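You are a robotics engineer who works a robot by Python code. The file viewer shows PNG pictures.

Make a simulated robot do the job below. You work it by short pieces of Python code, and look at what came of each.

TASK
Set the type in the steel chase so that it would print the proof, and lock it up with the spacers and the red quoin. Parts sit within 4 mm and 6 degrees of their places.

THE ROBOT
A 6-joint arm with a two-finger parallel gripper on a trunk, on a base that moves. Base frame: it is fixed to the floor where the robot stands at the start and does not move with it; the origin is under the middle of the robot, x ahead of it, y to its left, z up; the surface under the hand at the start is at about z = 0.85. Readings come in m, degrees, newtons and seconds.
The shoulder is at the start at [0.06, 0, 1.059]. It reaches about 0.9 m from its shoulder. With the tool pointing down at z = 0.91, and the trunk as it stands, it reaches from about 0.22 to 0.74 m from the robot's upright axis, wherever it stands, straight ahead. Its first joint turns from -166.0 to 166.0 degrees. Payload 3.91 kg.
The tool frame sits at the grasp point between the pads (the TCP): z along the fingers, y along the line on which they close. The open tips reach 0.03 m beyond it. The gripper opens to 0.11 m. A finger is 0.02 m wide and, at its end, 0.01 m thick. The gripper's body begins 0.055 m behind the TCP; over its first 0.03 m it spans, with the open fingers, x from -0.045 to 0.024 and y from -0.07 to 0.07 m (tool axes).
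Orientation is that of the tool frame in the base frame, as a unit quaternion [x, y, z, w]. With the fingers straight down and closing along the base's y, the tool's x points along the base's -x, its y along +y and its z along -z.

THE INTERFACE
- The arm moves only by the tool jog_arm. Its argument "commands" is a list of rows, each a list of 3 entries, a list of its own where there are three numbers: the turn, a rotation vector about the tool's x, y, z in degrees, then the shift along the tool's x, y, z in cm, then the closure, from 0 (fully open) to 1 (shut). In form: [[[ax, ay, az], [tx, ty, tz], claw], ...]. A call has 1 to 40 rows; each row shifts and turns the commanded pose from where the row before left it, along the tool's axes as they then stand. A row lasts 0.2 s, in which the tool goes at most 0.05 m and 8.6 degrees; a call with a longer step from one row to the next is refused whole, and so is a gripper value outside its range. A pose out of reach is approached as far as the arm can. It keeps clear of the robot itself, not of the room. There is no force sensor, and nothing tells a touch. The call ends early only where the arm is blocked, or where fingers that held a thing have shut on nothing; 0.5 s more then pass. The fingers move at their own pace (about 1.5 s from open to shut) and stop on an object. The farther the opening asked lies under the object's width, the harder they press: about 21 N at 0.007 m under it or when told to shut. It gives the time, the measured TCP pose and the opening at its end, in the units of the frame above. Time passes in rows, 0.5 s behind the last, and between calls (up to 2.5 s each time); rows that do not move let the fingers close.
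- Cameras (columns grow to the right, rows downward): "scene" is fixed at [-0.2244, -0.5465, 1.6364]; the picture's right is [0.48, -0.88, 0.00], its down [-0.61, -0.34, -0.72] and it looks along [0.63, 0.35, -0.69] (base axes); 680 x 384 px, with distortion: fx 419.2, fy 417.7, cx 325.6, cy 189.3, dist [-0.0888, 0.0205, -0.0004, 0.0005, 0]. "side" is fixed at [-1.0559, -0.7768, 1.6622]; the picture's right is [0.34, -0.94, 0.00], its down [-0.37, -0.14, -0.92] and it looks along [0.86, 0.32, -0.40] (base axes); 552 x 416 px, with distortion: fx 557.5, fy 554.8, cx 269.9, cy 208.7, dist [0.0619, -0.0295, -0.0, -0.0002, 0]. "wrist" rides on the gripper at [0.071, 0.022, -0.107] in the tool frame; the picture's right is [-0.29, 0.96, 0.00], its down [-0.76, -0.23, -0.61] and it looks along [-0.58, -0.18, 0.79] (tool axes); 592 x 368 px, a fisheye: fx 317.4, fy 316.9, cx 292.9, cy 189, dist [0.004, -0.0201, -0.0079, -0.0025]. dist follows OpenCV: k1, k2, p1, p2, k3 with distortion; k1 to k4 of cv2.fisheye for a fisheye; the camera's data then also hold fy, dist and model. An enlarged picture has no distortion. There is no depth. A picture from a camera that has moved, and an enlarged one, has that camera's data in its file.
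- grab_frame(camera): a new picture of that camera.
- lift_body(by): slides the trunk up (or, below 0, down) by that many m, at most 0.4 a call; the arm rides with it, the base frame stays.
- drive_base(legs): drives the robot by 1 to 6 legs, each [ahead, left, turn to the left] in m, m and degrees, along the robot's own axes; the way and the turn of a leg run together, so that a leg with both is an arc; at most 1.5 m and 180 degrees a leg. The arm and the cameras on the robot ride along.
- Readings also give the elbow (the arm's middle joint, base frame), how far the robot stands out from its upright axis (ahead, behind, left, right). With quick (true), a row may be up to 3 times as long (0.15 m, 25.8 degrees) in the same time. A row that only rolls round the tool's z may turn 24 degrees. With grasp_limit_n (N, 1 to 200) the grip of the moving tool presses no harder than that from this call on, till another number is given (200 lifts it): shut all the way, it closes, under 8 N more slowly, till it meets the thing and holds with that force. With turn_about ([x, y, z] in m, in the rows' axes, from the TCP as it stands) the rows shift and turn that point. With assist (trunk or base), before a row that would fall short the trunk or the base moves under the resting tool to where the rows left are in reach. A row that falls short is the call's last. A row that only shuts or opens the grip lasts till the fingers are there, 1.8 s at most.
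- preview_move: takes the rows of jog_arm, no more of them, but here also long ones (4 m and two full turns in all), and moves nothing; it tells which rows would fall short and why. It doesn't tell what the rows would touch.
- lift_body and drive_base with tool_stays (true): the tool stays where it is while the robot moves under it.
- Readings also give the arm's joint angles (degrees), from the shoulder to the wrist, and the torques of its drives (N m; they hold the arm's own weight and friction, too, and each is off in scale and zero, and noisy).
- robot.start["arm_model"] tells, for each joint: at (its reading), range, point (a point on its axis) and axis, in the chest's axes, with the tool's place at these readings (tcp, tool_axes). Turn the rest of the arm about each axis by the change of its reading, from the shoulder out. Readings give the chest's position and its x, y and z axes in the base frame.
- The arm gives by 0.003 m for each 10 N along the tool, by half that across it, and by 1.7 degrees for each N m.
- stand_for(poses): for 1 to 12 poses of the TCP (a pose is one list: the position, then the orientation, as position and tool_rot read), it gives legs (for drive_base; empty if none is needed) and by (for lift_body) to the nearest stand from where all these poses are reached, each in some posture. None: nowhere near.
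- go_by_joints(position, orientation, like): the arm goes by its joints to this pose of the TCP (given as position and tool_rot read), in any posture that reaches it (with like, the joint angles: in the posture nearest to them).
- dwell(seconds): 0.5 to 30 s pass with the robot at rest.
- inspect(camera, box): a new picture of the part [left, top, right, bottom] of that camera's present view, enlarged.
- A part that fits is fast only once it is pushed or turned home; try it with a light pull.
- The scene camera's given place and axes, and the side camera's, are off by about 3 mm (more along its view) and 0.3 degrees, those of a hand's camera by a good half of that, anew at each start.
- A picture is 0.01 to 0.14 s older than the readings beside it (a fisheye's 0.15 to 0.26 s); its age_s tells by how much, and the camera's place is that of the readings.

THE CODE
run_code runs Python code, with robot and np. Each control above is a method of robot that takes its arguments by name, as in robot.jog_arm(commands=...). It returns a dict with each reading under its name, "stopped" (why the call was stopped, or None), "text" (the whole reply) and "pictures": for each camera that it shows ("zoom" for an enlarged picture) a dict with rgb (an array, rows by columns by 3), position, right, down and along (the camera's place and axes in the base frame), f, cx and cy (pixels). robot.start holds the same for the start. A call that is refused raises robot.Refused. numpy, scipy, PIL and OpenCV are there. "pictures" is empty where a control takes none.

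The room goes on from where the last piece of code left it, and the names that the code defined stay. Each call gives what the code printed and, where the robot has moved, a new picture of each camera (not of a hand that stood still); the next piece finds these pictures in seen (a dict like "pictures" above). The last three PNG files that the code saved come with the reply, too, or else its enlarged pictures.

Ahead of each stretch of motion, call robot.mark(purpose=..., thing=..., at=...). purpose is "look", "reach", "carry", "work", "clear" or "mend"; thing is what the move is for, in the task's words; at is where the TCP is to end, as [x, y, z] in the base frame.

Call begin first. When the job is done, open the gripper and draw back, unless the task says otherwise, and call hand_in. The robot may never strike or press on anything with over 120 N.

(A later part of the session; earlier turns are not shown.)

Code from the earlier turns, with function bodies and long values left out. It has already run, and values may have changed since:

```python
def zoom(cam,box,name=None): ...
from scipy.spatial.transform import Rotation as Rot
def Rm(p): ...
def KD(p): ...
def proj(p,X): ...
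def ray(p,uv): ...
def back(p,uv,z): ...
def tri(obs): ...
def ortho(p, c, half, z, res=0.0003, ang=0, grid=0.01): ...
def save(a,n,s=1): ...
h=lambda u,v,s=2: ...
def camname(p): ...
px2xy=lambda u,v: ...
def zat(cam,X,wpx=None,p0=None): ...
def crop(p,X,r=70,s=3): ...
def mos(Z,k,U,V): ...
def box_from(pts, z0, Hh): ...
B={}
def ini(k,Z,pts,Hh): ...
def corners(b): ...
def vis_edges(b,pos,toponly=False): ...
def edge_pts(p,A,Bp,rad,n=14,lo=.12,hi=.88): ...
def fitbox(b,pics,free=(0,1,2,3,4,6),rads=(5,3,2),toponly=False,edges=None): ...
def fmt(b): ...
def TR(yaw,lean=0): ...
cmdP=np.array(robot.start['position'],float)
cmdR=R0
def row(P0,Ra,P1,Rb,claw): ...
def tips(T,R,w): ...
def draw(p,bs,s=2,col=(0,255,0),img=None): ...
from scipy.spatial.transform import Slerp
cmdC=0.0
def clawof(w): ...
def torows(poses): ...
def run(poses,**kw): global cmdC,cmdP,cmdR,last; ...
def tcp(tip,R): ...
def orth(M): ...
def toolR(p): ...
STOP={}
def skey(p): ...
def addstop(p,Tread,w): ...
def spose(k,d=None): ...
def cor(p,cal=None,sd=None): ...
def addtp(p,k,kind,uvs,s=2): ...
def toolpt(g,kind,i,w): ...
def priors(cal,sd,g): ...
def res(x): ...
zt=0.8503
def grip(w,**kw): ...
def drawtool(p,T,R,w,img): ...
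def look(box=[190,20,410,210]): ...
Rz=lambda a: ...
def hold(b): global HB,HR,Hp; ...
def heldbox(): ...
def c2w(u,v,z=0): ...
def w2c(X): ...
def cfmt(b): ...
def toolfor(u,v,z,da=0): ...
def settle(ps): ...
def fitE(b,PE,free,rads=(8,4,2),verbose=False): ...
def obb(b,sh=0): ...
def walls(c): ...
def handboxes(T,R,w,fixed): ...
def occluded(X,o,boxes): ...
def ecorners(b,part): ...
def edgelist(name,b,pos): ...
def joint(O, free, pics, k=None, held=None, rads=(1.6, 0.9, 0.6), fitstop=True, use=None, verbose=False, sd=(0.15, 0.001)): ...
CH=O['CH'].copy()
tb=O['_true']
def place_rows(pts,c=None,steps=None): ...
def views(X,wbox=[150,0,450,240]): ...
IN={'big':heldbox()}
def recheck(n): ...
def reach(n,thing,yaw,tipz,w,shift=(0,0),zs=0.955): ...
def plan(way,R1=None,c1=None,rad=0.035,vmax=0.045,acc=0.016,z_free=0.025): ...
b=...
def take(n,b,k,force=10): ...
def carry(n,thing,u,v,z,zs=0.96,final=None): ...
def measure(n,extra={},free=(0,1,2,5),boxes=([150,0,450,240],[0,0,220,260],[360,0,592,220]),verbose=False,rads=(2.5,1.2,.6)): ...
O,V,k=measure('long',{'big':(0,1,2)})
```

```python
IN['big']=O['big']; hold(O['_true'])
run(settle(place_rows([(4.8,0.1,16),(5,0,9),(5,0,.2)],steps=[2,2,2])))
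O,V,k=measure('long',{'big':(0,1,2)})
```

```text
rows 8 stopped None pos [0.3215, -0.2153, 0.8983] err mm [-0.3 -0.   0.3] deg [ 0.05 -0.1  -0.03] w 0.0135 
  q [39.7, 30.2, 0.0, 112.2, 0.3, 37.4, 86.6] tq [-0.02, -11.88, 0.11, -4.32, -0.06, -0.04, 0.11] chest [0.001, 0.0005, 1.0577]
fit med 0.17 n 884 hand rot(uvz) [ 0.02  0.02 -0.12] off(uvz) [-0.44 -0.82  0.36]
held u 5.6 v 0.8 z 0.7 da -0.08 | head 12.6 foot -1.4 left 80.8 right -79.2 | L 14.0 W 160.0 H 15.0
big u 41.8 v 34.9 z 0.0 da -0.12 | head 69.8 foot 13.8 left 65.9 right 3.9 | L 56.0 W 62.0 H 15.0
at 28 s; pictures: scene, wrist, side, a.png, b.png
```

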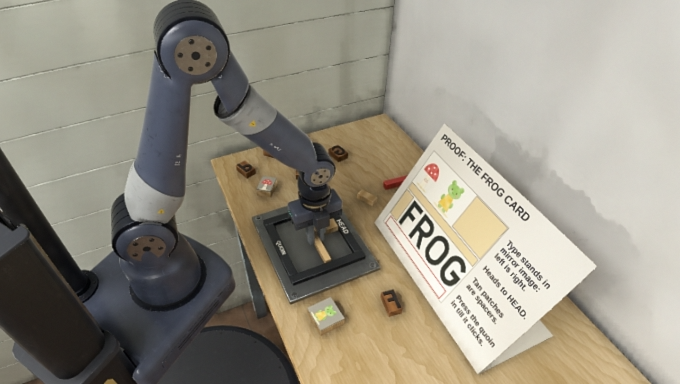

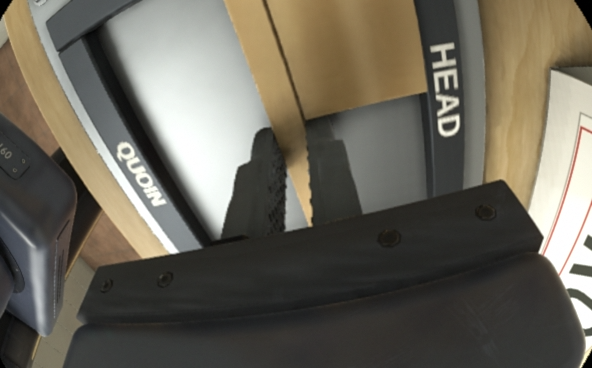

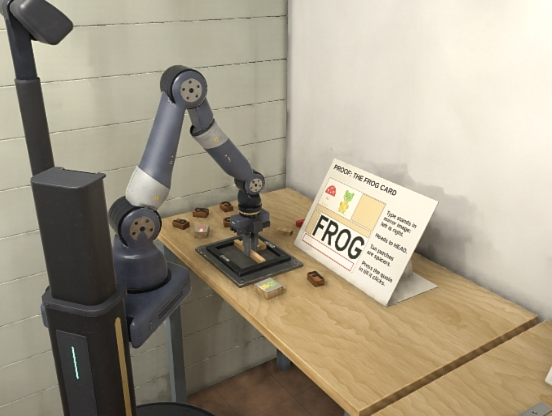

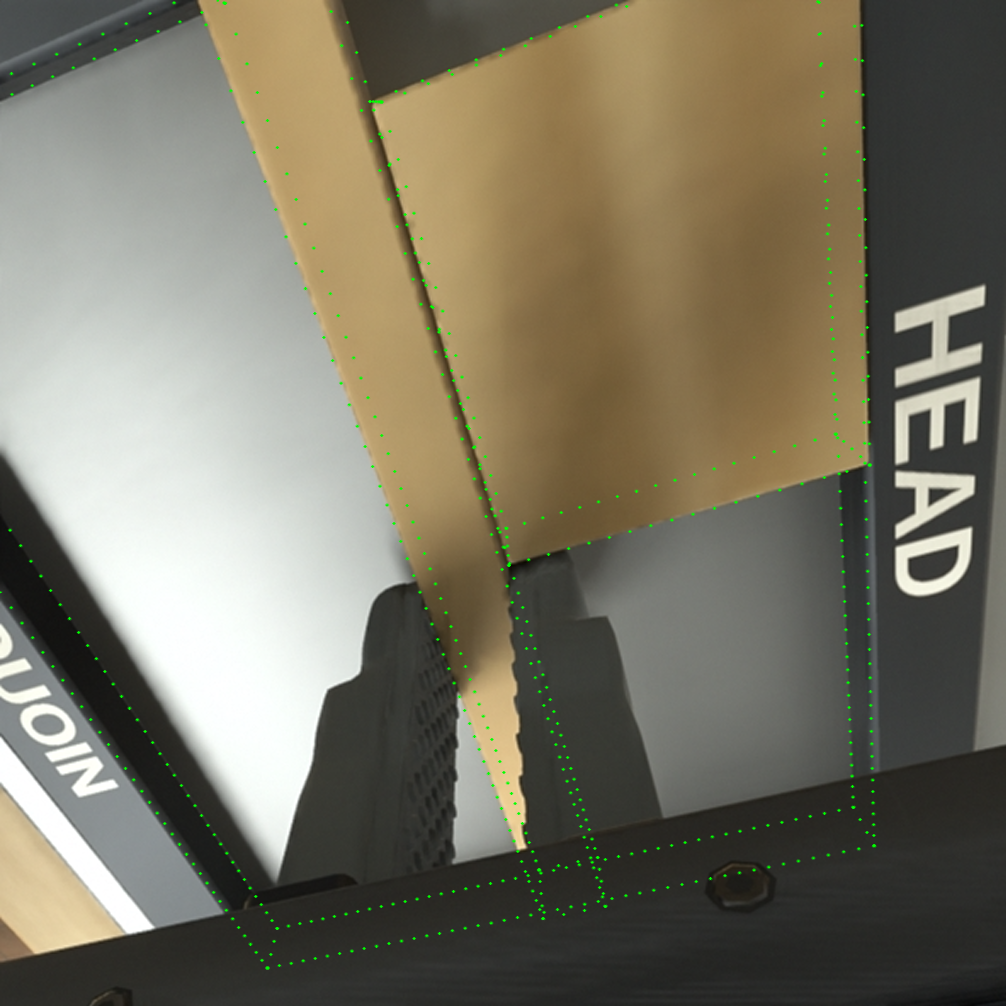

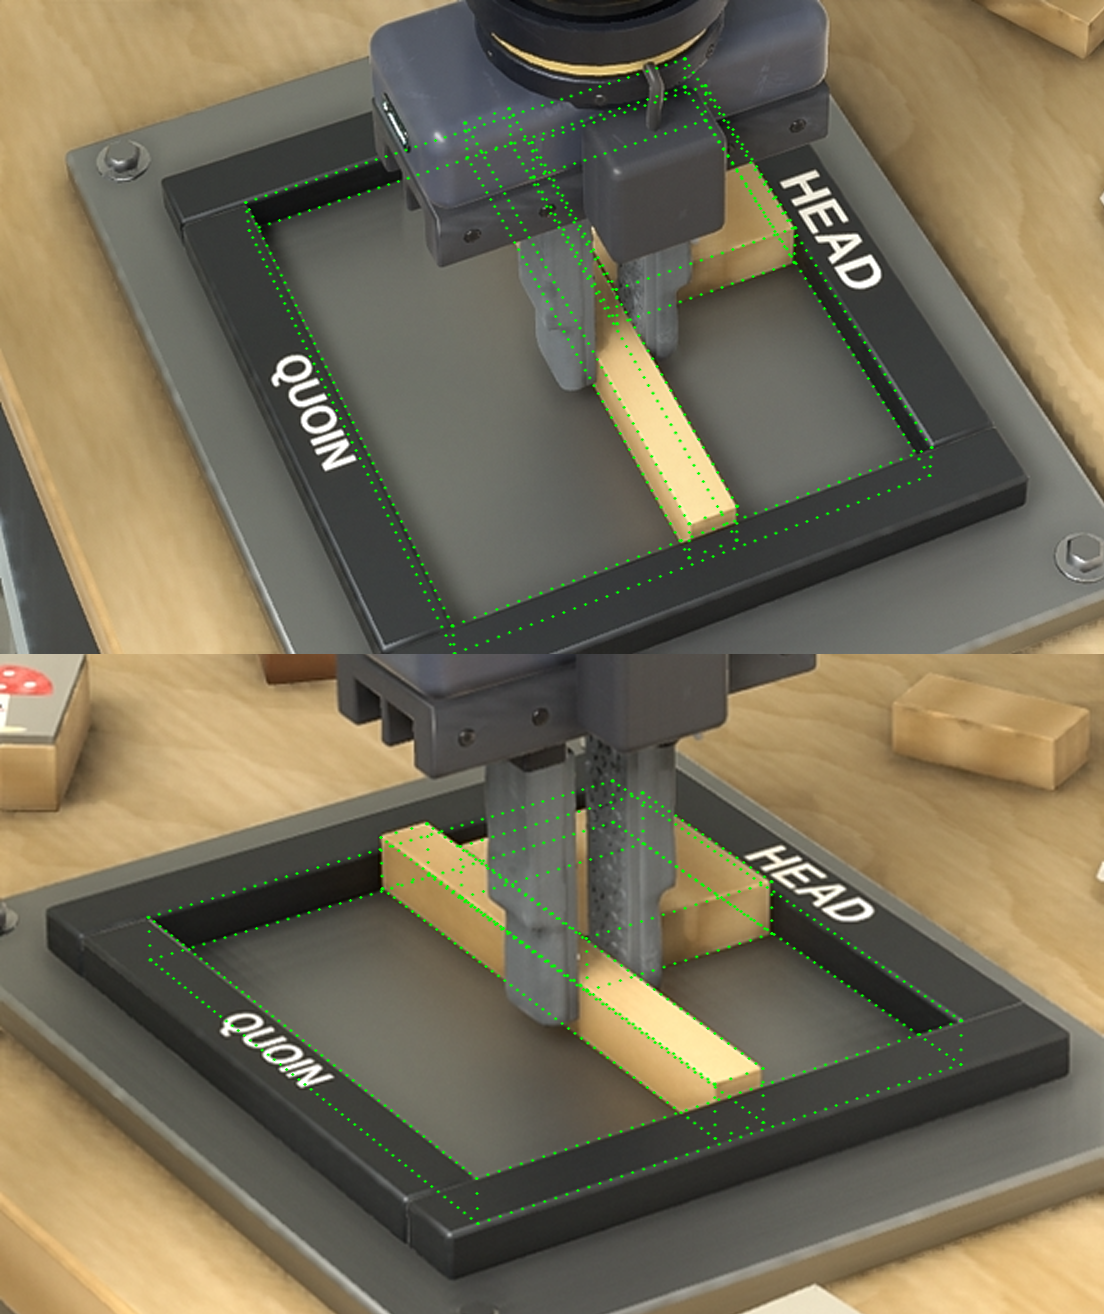

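```python
hold(O['_true'])
def release(n,thing,w,pre=[]):
    if pre: run(pre)
    robot.mark(purpose='clear',thing=thing,at=list(cmdP+[0,0,.04]))
    grip(w); b=heldbox(); b[5]=CH[5]; IN[n]=b
release('long','long spacer',.021,place_rows([(4.5,0.3,0)],steps=[1]))
B['frog'][3:5]=.056,.058; B['frog'][6]=.0205; B['mush'][3:5]=.056,.040; B['mush'][6]=.0205
def recheck(n,free=(0,1,2)):
    X=[*B[n][:2],.862]; _,k=look(); O=joint({n:B[n]},{n:free},[zat('scene',X,95),zat('side',X,85)],k,fitstop=False); b=O[n]
    sh=(b[:2]-B[n][:2])*1e3; print('recheck',n,fmt(b),'shift mm',sh.round(1)); return b
b=recheck('frog',(0,1,2,3,4,6)); b=recheck('mush',(0,1,2,3,4,6))
b,V,k=reach('frog','frog block',B['frog'][2]-90,.0135,.072,zs=.95)
```

```text
rows 1 stopped None pos [0.3201, -0.2157, 0.8972] err mm [-0.5 -0.7 -0.1] deg [ 0.05 -0.1  -0.11] w 0.0135 
  q [39.7, 30.3, 0.0, 112.4, 0.2, 37.2, 86.5] tq [-0.02, -11.26, 0.35, -3.78, 0.06, -0.08, -0.03] chest [0.001, 0.0005, 1.0578]
rows 1 stopped None pos [0.3203, -0.2156, 0.8968] err mm [-0.3 -0.6 -0.5] deg [ 0.05 -0.1  -0.11] w 0.0215 
  q [39.7, 30.4, 0.0, 112.4, 0.2, 37.2, 86.5] tq [-0.09, -11.37, 0.34, -4.44, -0.1, -0.04, 0.15] chest [0.001, 0.0005, 1.0577]
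fit med 0.27 n 152 hand rot(uvz) [0. 0. 0.] off(uvz) [0. 0. 0.]
recheck frog xy 0.1610 -0.3309 ang -31.9 L 55.8 W 58.3 z0 0.8503 H 20.5 shift mm [-0.2 -0.2]
fit med 0.16 n 111 hand rot(uvz) [0. 0. 0.] off(uvz) [0. 0. 0.]
recheck mush xy 0.4242 -0.0020 ang 16.4 L 55.9 W 39.6 z0 0.8503 H 20.5 shift mm [-0.   0.2]
rows 12 stopped None pos [0.1605, -0.3304, 0.8931] err mm [-0.7  0.3 -0.7] deg [-0.    0.   -0.16] w 0.0715 
  q [73.1, 31.7, 0.0, 110.9, 0.0, 37.3, 48.8] tq [-0.54, -12.38, 0.27, -4.49, -0.09, -0.04, 0.13] chest [0.0006, 0.0002, 1.0577]
fit med 0.17 n 164 hand rot(uvz) [-0.02  0.03  0.04] off(uvz) [-1.39 -2.24  0.69]
xy 0.1608 -0.3308 ang -31.7 L 56.0 W 58.0 z0 0.8503 H 20.5
in tool mm [ 1.8  1.4 44.2]
at 32 s; pictures: scene, wrist, side, a.png
```

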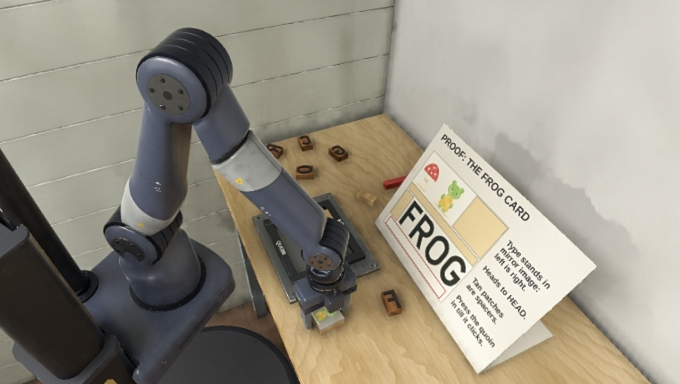

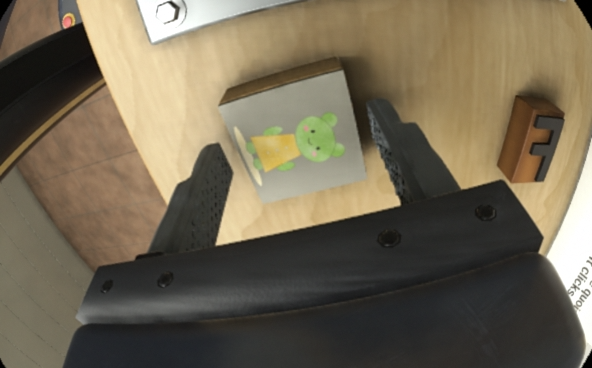

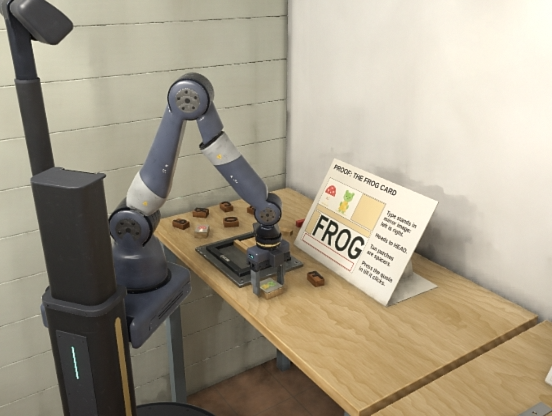

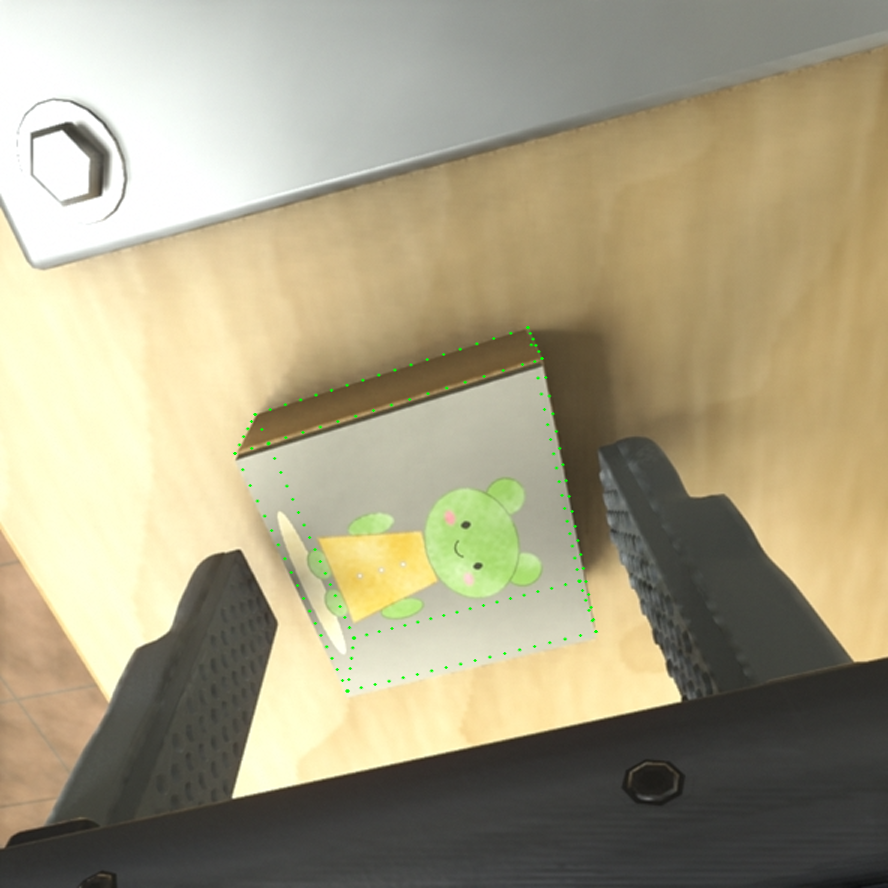

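```python
take('frog',b,k)
assert .052<last['gripper_width']<.058
carry('frog','frog block',41.3,-29,19,zs=.95,final=(41.5,-10,1))
O,V,k=measure('frog',{'big':(0,1,2),'long':(0,1,2)})
```

```text
rows 1 stopped None pos [0.1596, -0.3311, 0.8926] err mm [-1.6 -0.4 -1.2] deg [-0.  0. -0.] w 0.0553 
  q [73.1, 31.8, 0.0, 110.8, 0.0, 37.5, 48.8] tq [-0.5, -12.53, 0.51, -4.31, -0.08, 0.02, 0.12] chest [0.0006, 0.0002, 1.0577]
rows 11 stopped None pos [0.3358, -0.2559, 0.9249] err mm [-0.5 -1.1 -0.7] deg [-0.15  0.05  0.15] w 0.0553 
  q [42.7, 30.3, 0.0, 104.3, -0.3, 45.4, 83.8] tq [0.06, -12.1, 0.58, -5.23, -0.06, -0.12, 0.07] chest [0.001, 0.0004, 1.0577]
fit med 0.14 n 1148 hand rot(uvz) [-0.14  0.18 -0.  ] off(uvz) [-0.48 -0.64  0.14]
held u 40.7 v -30.4 z 19.7 da -0.01 | head 68.7 foot 12.7 left -1.4 right -59.4 | L 56.0 W 58.0 H 20.5
big u 41.7 v 34.8 z 0.0 da -0.12 | head 69.7 foot 13.7 left 65.8 right 3.8 | L 56.0 W 62.0 H 15.0
long u 4.5 v 0.2 z 0.0 da -0.03 | head 11.5 foot -2.5 left 80.2 right -79.8 | L 14.0 W 160.0 H 15.0
at 36 s; pictures: scene, wrist, side, a.png, b.png
```

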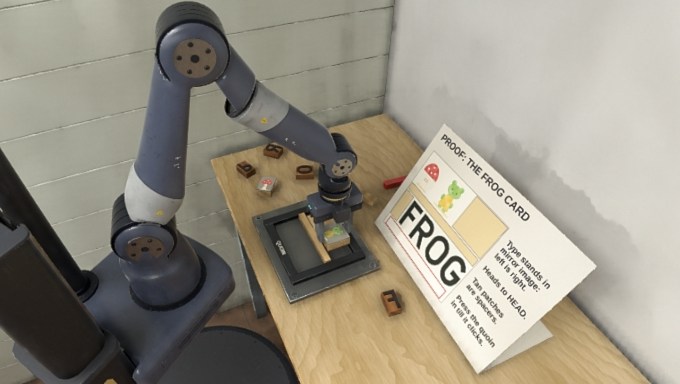

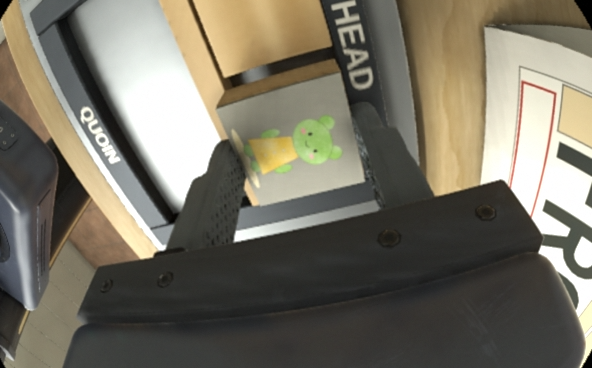

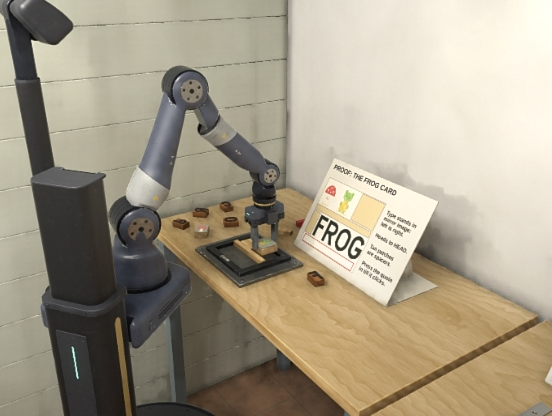

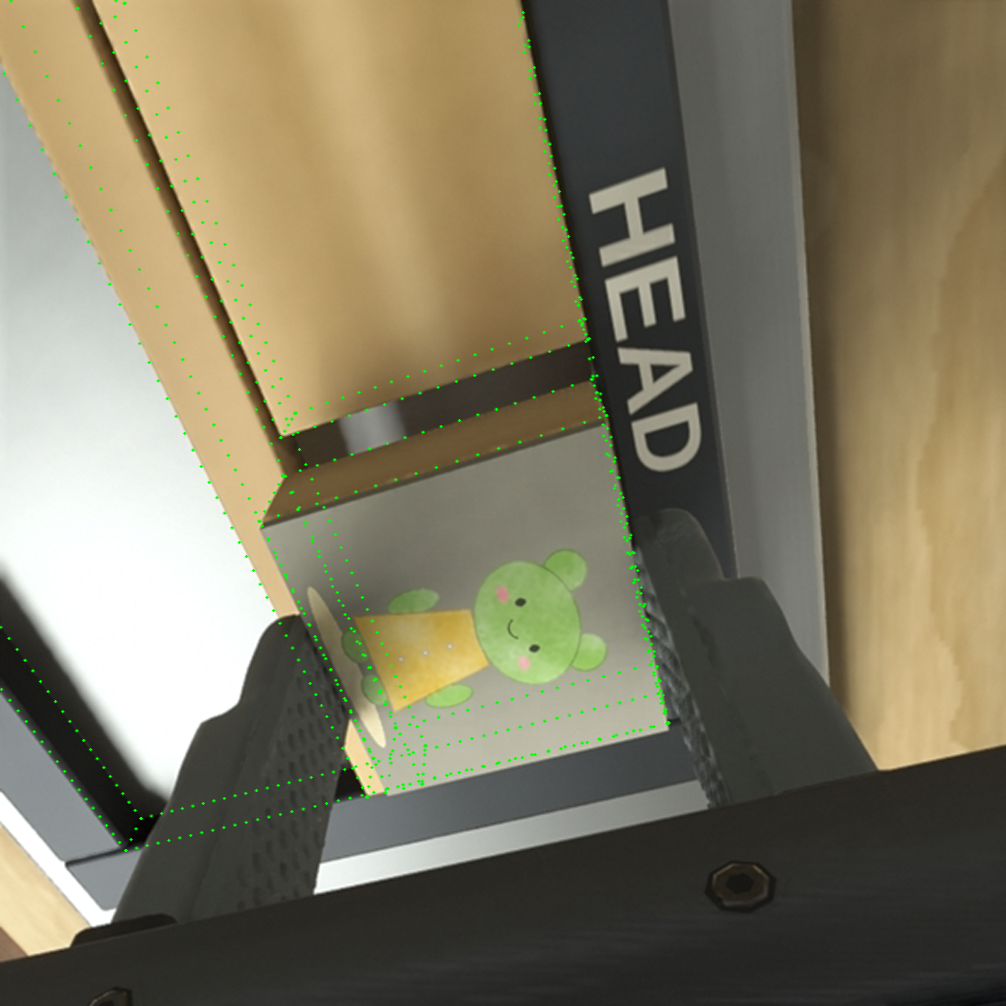

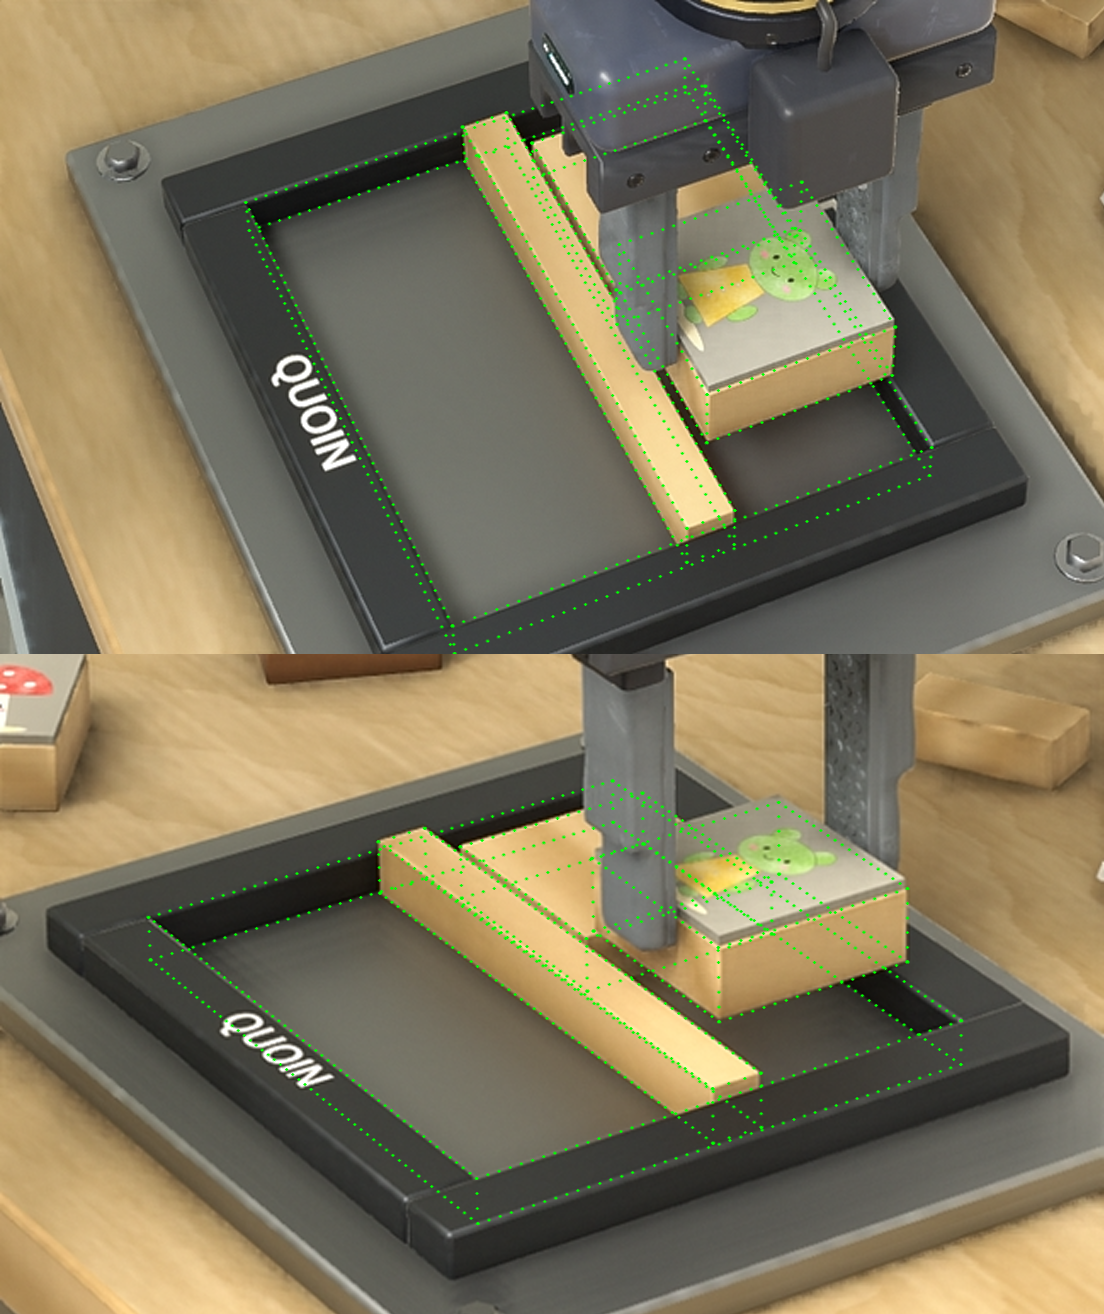

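```python
def upd(O):
    for n in IN: IN[n]=O[n]
    if '_true' in O: hold(O['_true'])
upd(O)
run(settle(place_rows([(40.7,-30,12),(40.8,-29,2.2),(41.2,-13,2.2),(41.3,-10,1.6)],steps=[2,2,3,2])))
IN['big'][:2]=c2w(41.7,50)[:2]
O,V,k=measure('frog',{'big':(0,1,2),'long':(0,1,2)})
```

```text
rows 11 stopped None pos [0.35, -0.24, 0.9084] err mm [ 1.1 -1.2  0.9] deg [-0.1   0.2   0.15] w 0.0553 
  q [39.6, 32.6, 0.0, 105.0, -0.4, 42.5, 87.0] tq [-0.35, -12.57, 0.03, -4.42, 0.16, -0.09, 0.08] chest [0.001, 0.0004, 1.0577]
fit med 0.18 n 981 hand rot(uvz) [-0.22  0.12  0.03] off(uvz) [-0.15 -1.61  0.37]
held u 41.6 v -10.5 z 2.4 da -0.04 | head 69.6 foot 13.6 left 18.5 right -39.5 | L 56.0 W 58.0 H 20.5
big u 41.6 v 49.3 z 0.0 da 0.09 | head 69.6 foot 13.6 left 80.3 right 18.3 | L 56.0 W 62.0 H 15.0
long u 4.4 v 0.9 z 0.0 da -0.02 | head 11.4 foot -2.6 left 80.9 right -79.1 | L 14.0 W 160.0 H 15.0
at 38 s; pictures: scene, wrist, side, a.png, b.png
```

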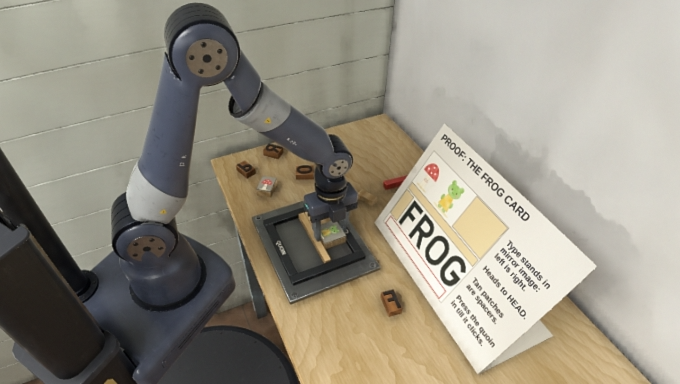

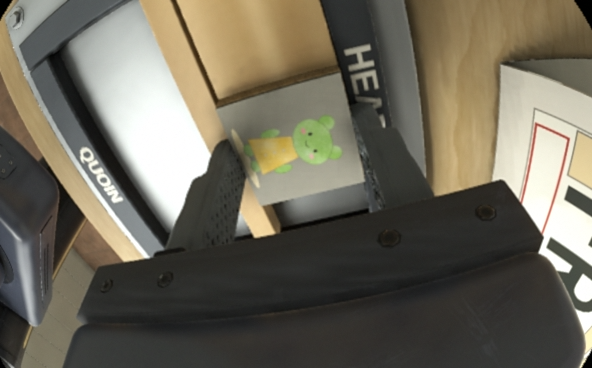

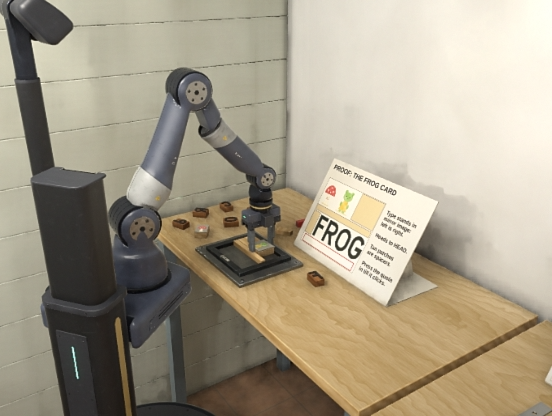

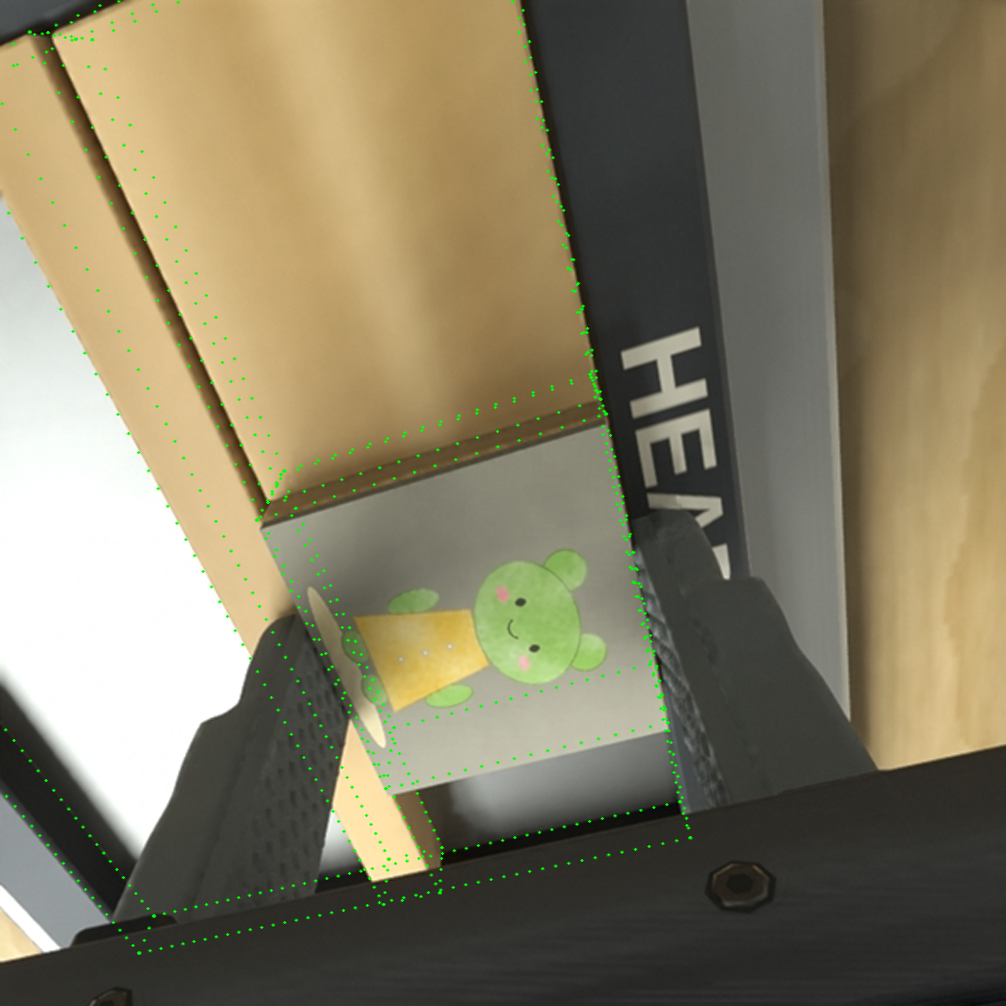

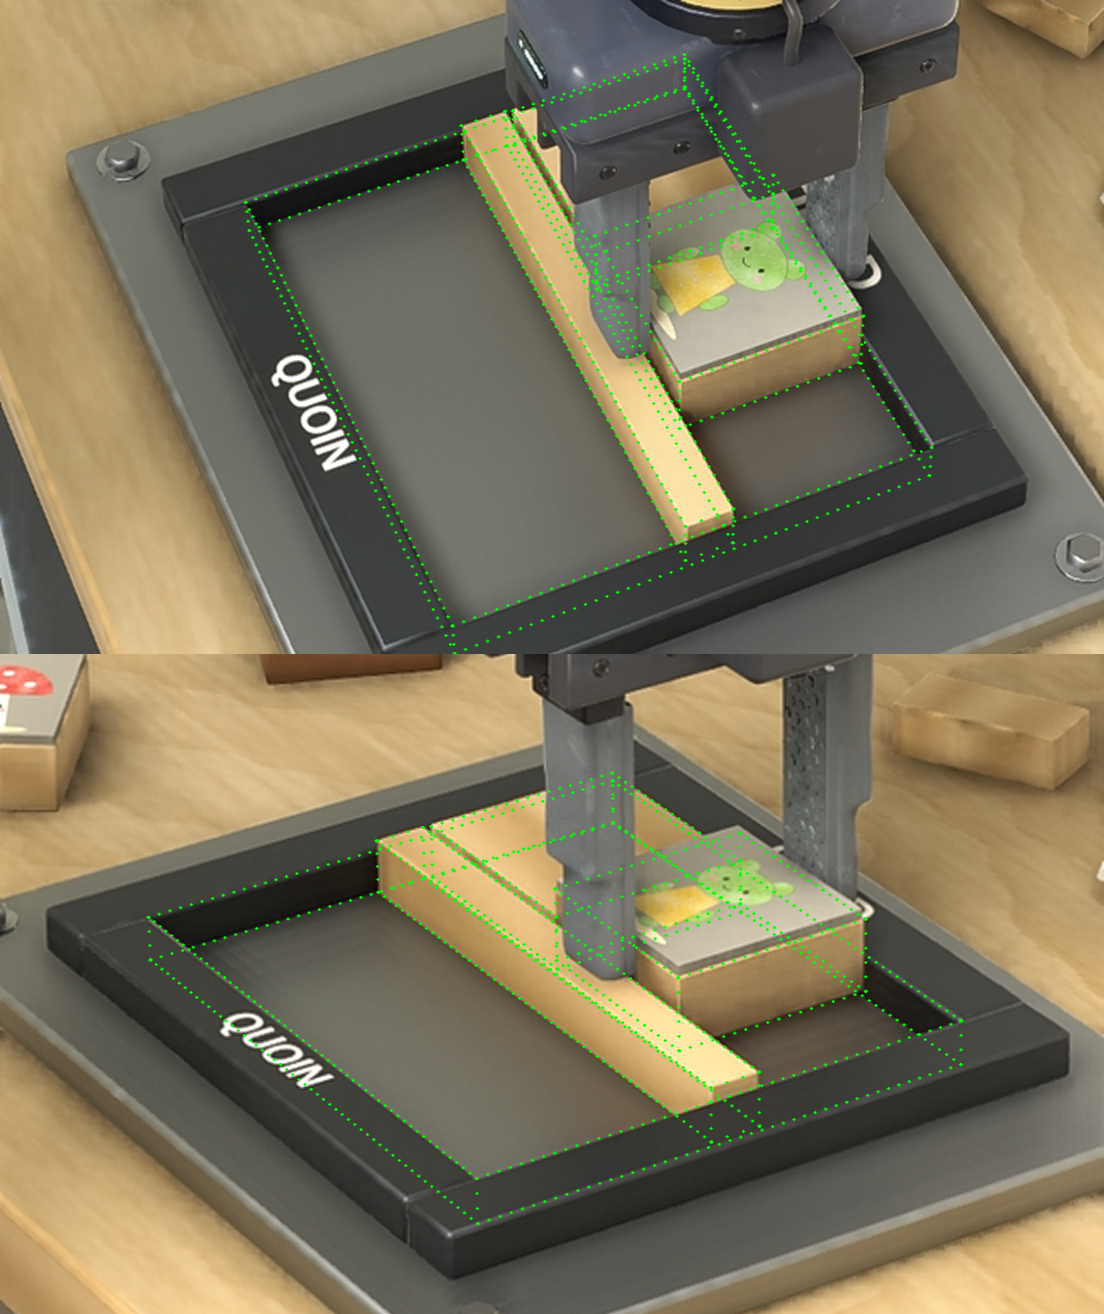

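```python
upd(O)
release('frog','frog block',.061,place_rows([(41.6,-9.6,2.4)],steps=[1]))
O,V,k=measure(None,{'big':(0,1,2),'long':(0,1,2),'frog':(0,1,2,5)}); upd(O)
b=recheck('mush'); assert np.linalg.norm(b[:2]-B['mush'][:2])<.001
b,V,k=reach('mush','mushroom block',B['mush'][2]-90,.0140,.072,zs=.955)
```

```text
rows 1 stopped None pos [0.35, -0.24, 0.9084] err mm [ 0.5 -2.   0.9] deg [-0.1   0.2   0.11] w 0.0553 
  q [39.6, 32.6, 0.0, 105.0, -0.3, 42.5, 87.0] tq [-0.41, -12.33, 0.07, -4.37, 0.1, -0.06, 0.12] chest [0.001, 0.0004, 1.0577]
rows 1 stopped None pos [0.3481, -0.2397, 0.9083] err mm [-1.4 -1.7  0.8] deg [ 0.15 -0.05  0.11] w 0.0614 
  q [39.8, 32.5, 0.0, 105.2, 0.3, 42.4, 86.3] tq [-0.52, -11.95, 0.03, -4.56, -0.01, -0.03, 0.16] chest [0.001, 0.0004, 1.0577]
fit med 0.16 n 1067 hand rot(uvz) [-0.01  0.07  0.05] off(uvz) [-0.99 -1.88  0.47]
big u 41.6 v 49.8 z 0.0 da 0.11 | head 69.6 foot 13.6 left 80.8 right 18.8 | L 56.0 W 62.0 H 15.0
long u 2.2 v 0.6 z 0.0 da -1.56 | head 9.2 foot -4.8 left 80.6 right -79.4 | L 14.0 W 160.0 H 15.0
frog u 41.6 v -10.2 z -0.7 da 0.10 | head 69.6 foot 13.6 left 18.8 right -39.2 | L 56.0 W 58.0 H 20.5
fit med 0.25 n 114 hand rot(uvz) [-0.01  0.07  0.05] off(uvz) [-0.99 -1.88  0.47]
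recheck mush xy 0.4242 -0.0020 ang 16.6 L 56.0 W 40.0 z0 0.8503 H 20.5 shift mm [-0.   0.2]
rows 13 stopped None pos [0.4246, -0.002, 0.8947] err mm [0.4 0.2 0.4] deg [-0.09  0.07  0.2 ] w 0.0718 
  q [0.3, 33.4, 0.0, 107.5, -0.2, 39.2, 73.4] tq [-0.14, -13.01, 0.17, -4.21, 0.01, -0.03, 0.09] chest [0.001, 0.0009, 1.0583]
fit med 0.21 n 128 hand rot(uvz) [-0.02  0.02  0.02] off(uvz) [-0.76  0.14  0.92]
xy 0.4242 -0.0019 ang 16.1 L 56.0 W 40.0 z0 0.8503 H 20.5
in tool mm [-0.3  0.5 44.9]
at 42 s; pictures: scene, wrist, side, b.png, a.png
```

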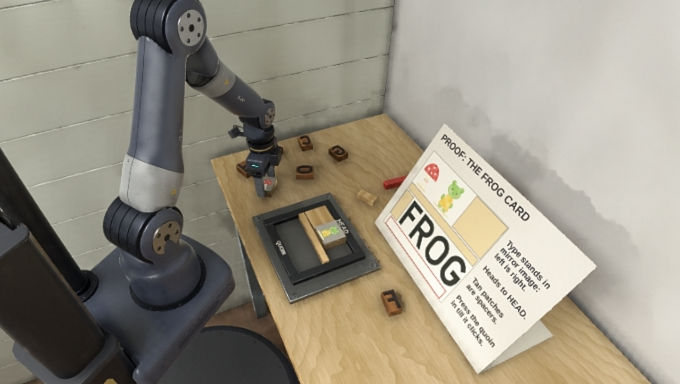

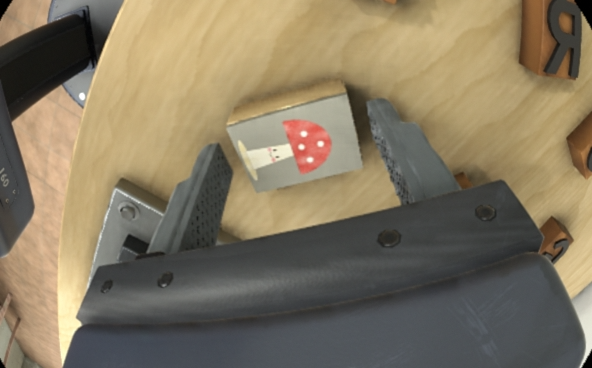

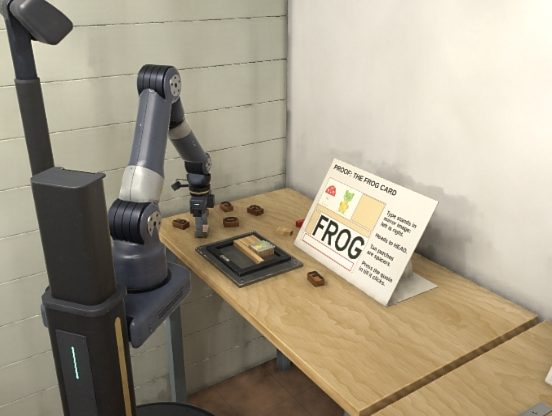

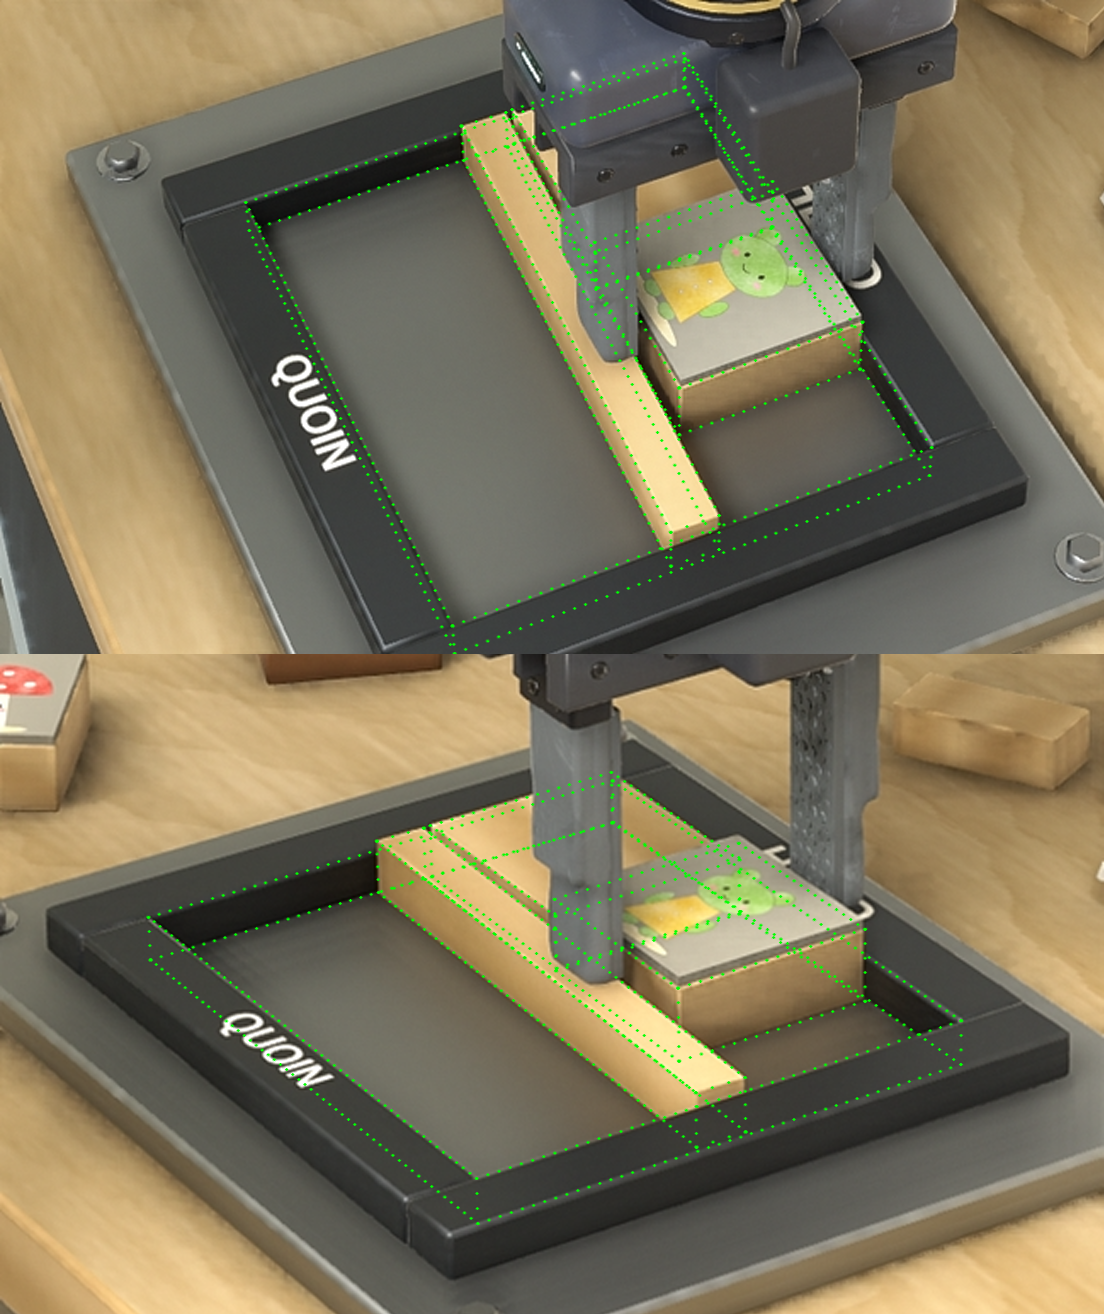

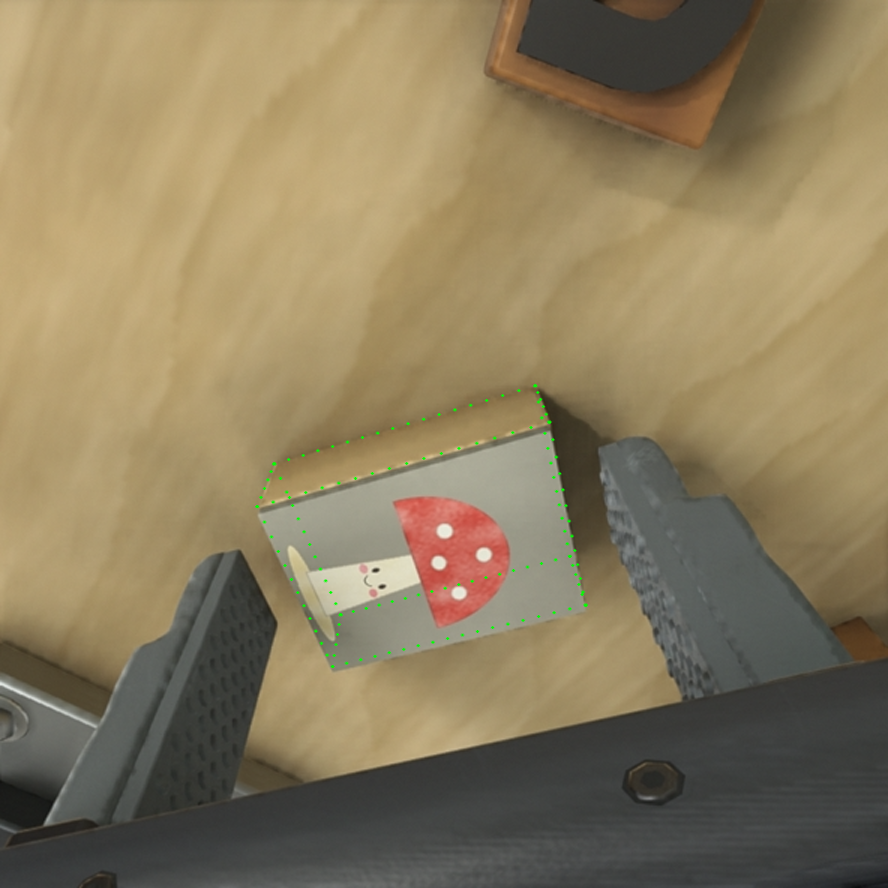

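```python
def ecorners(b,part):
    if part=='out': b=b.copy(); b[3:5]+=2*b[7]
    if part=='plate': b=b.copy(); b[3:5]-=.0009; b[6]=.0230
    return corners(b)
IN['frog'][5]=CH[5]
take('mush',b,k)
assert .052<last['gripper_width']<.058
carry('mush','mushroom block',40,-59.2,27,zs=.965,final=(41.7,-60,1))
O,V,k=measure('mush',{'big':(0,1,2),'long':(0,1,2),'frog':(0,1,2,4)},free=(0,1,2,4,5))
```

```text
rows 1 stopped None pos [0.4244, -0.0018, 0.8946] err mm [0.2 0.4 0.3] deg [-0.09  0.07  0.2 ] w 0.0552 
  q [0.3, 33.3, 0.0, 107.6, -0.2, 39.1, 73.4] tq [-0.68, -12.3, 0.24, -4.83, -0.12, 0.02, 0.17] chest [0.001, 0.0008, 1.0583]
rows 14 stopped None pos [0.3178, -0.2768, 0.9347] err mm [-0.8 -0.1  0.4] deg [-0.1   0.2   0.15] w 0.0552 
  q [47.0, 29.5, 0.0, 103.5, -0.2, 47.0, 79.5] tq [-0.44, -12.57, 0.16, -4.74, -0.05, -0.12, 0.12] chest [0.0003, -0.0002, 1.0586]
fit med 0.15 n 1250 hand rot(uvz) [-0.21 -0.05 -0.03] off(uvz) [-0.19 -1.41  0.04]
held u 39.7 v -60.7 z 27.4 da -0.18 | head 67.7 foot 11.7 left -40.7 right -80.8 | L 56.0 W 40.1 H 20.5
big u 41.6 v 49.9 z 0.0 da 0.04 | head 69.6 foot 13.6 left 80.9 right 18.9 | L 56.0 W 62.0 H 15.0
long u 2.2 v 0.7 z 0.0 da -1.53 | head 9.2 foot -4.8 left 80.7 right -79.3 | L 14.0 W 160.0 H 15.0
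frog u 41.6 v -10.4 z 0.0 da 0.09 | head 69.6 foot 13.6 left 18.4 right -39.2 | L 56.0 W 57.6 H 20.5
at 46 s; pictures: scene, wrist, side, a.png, b.png
```

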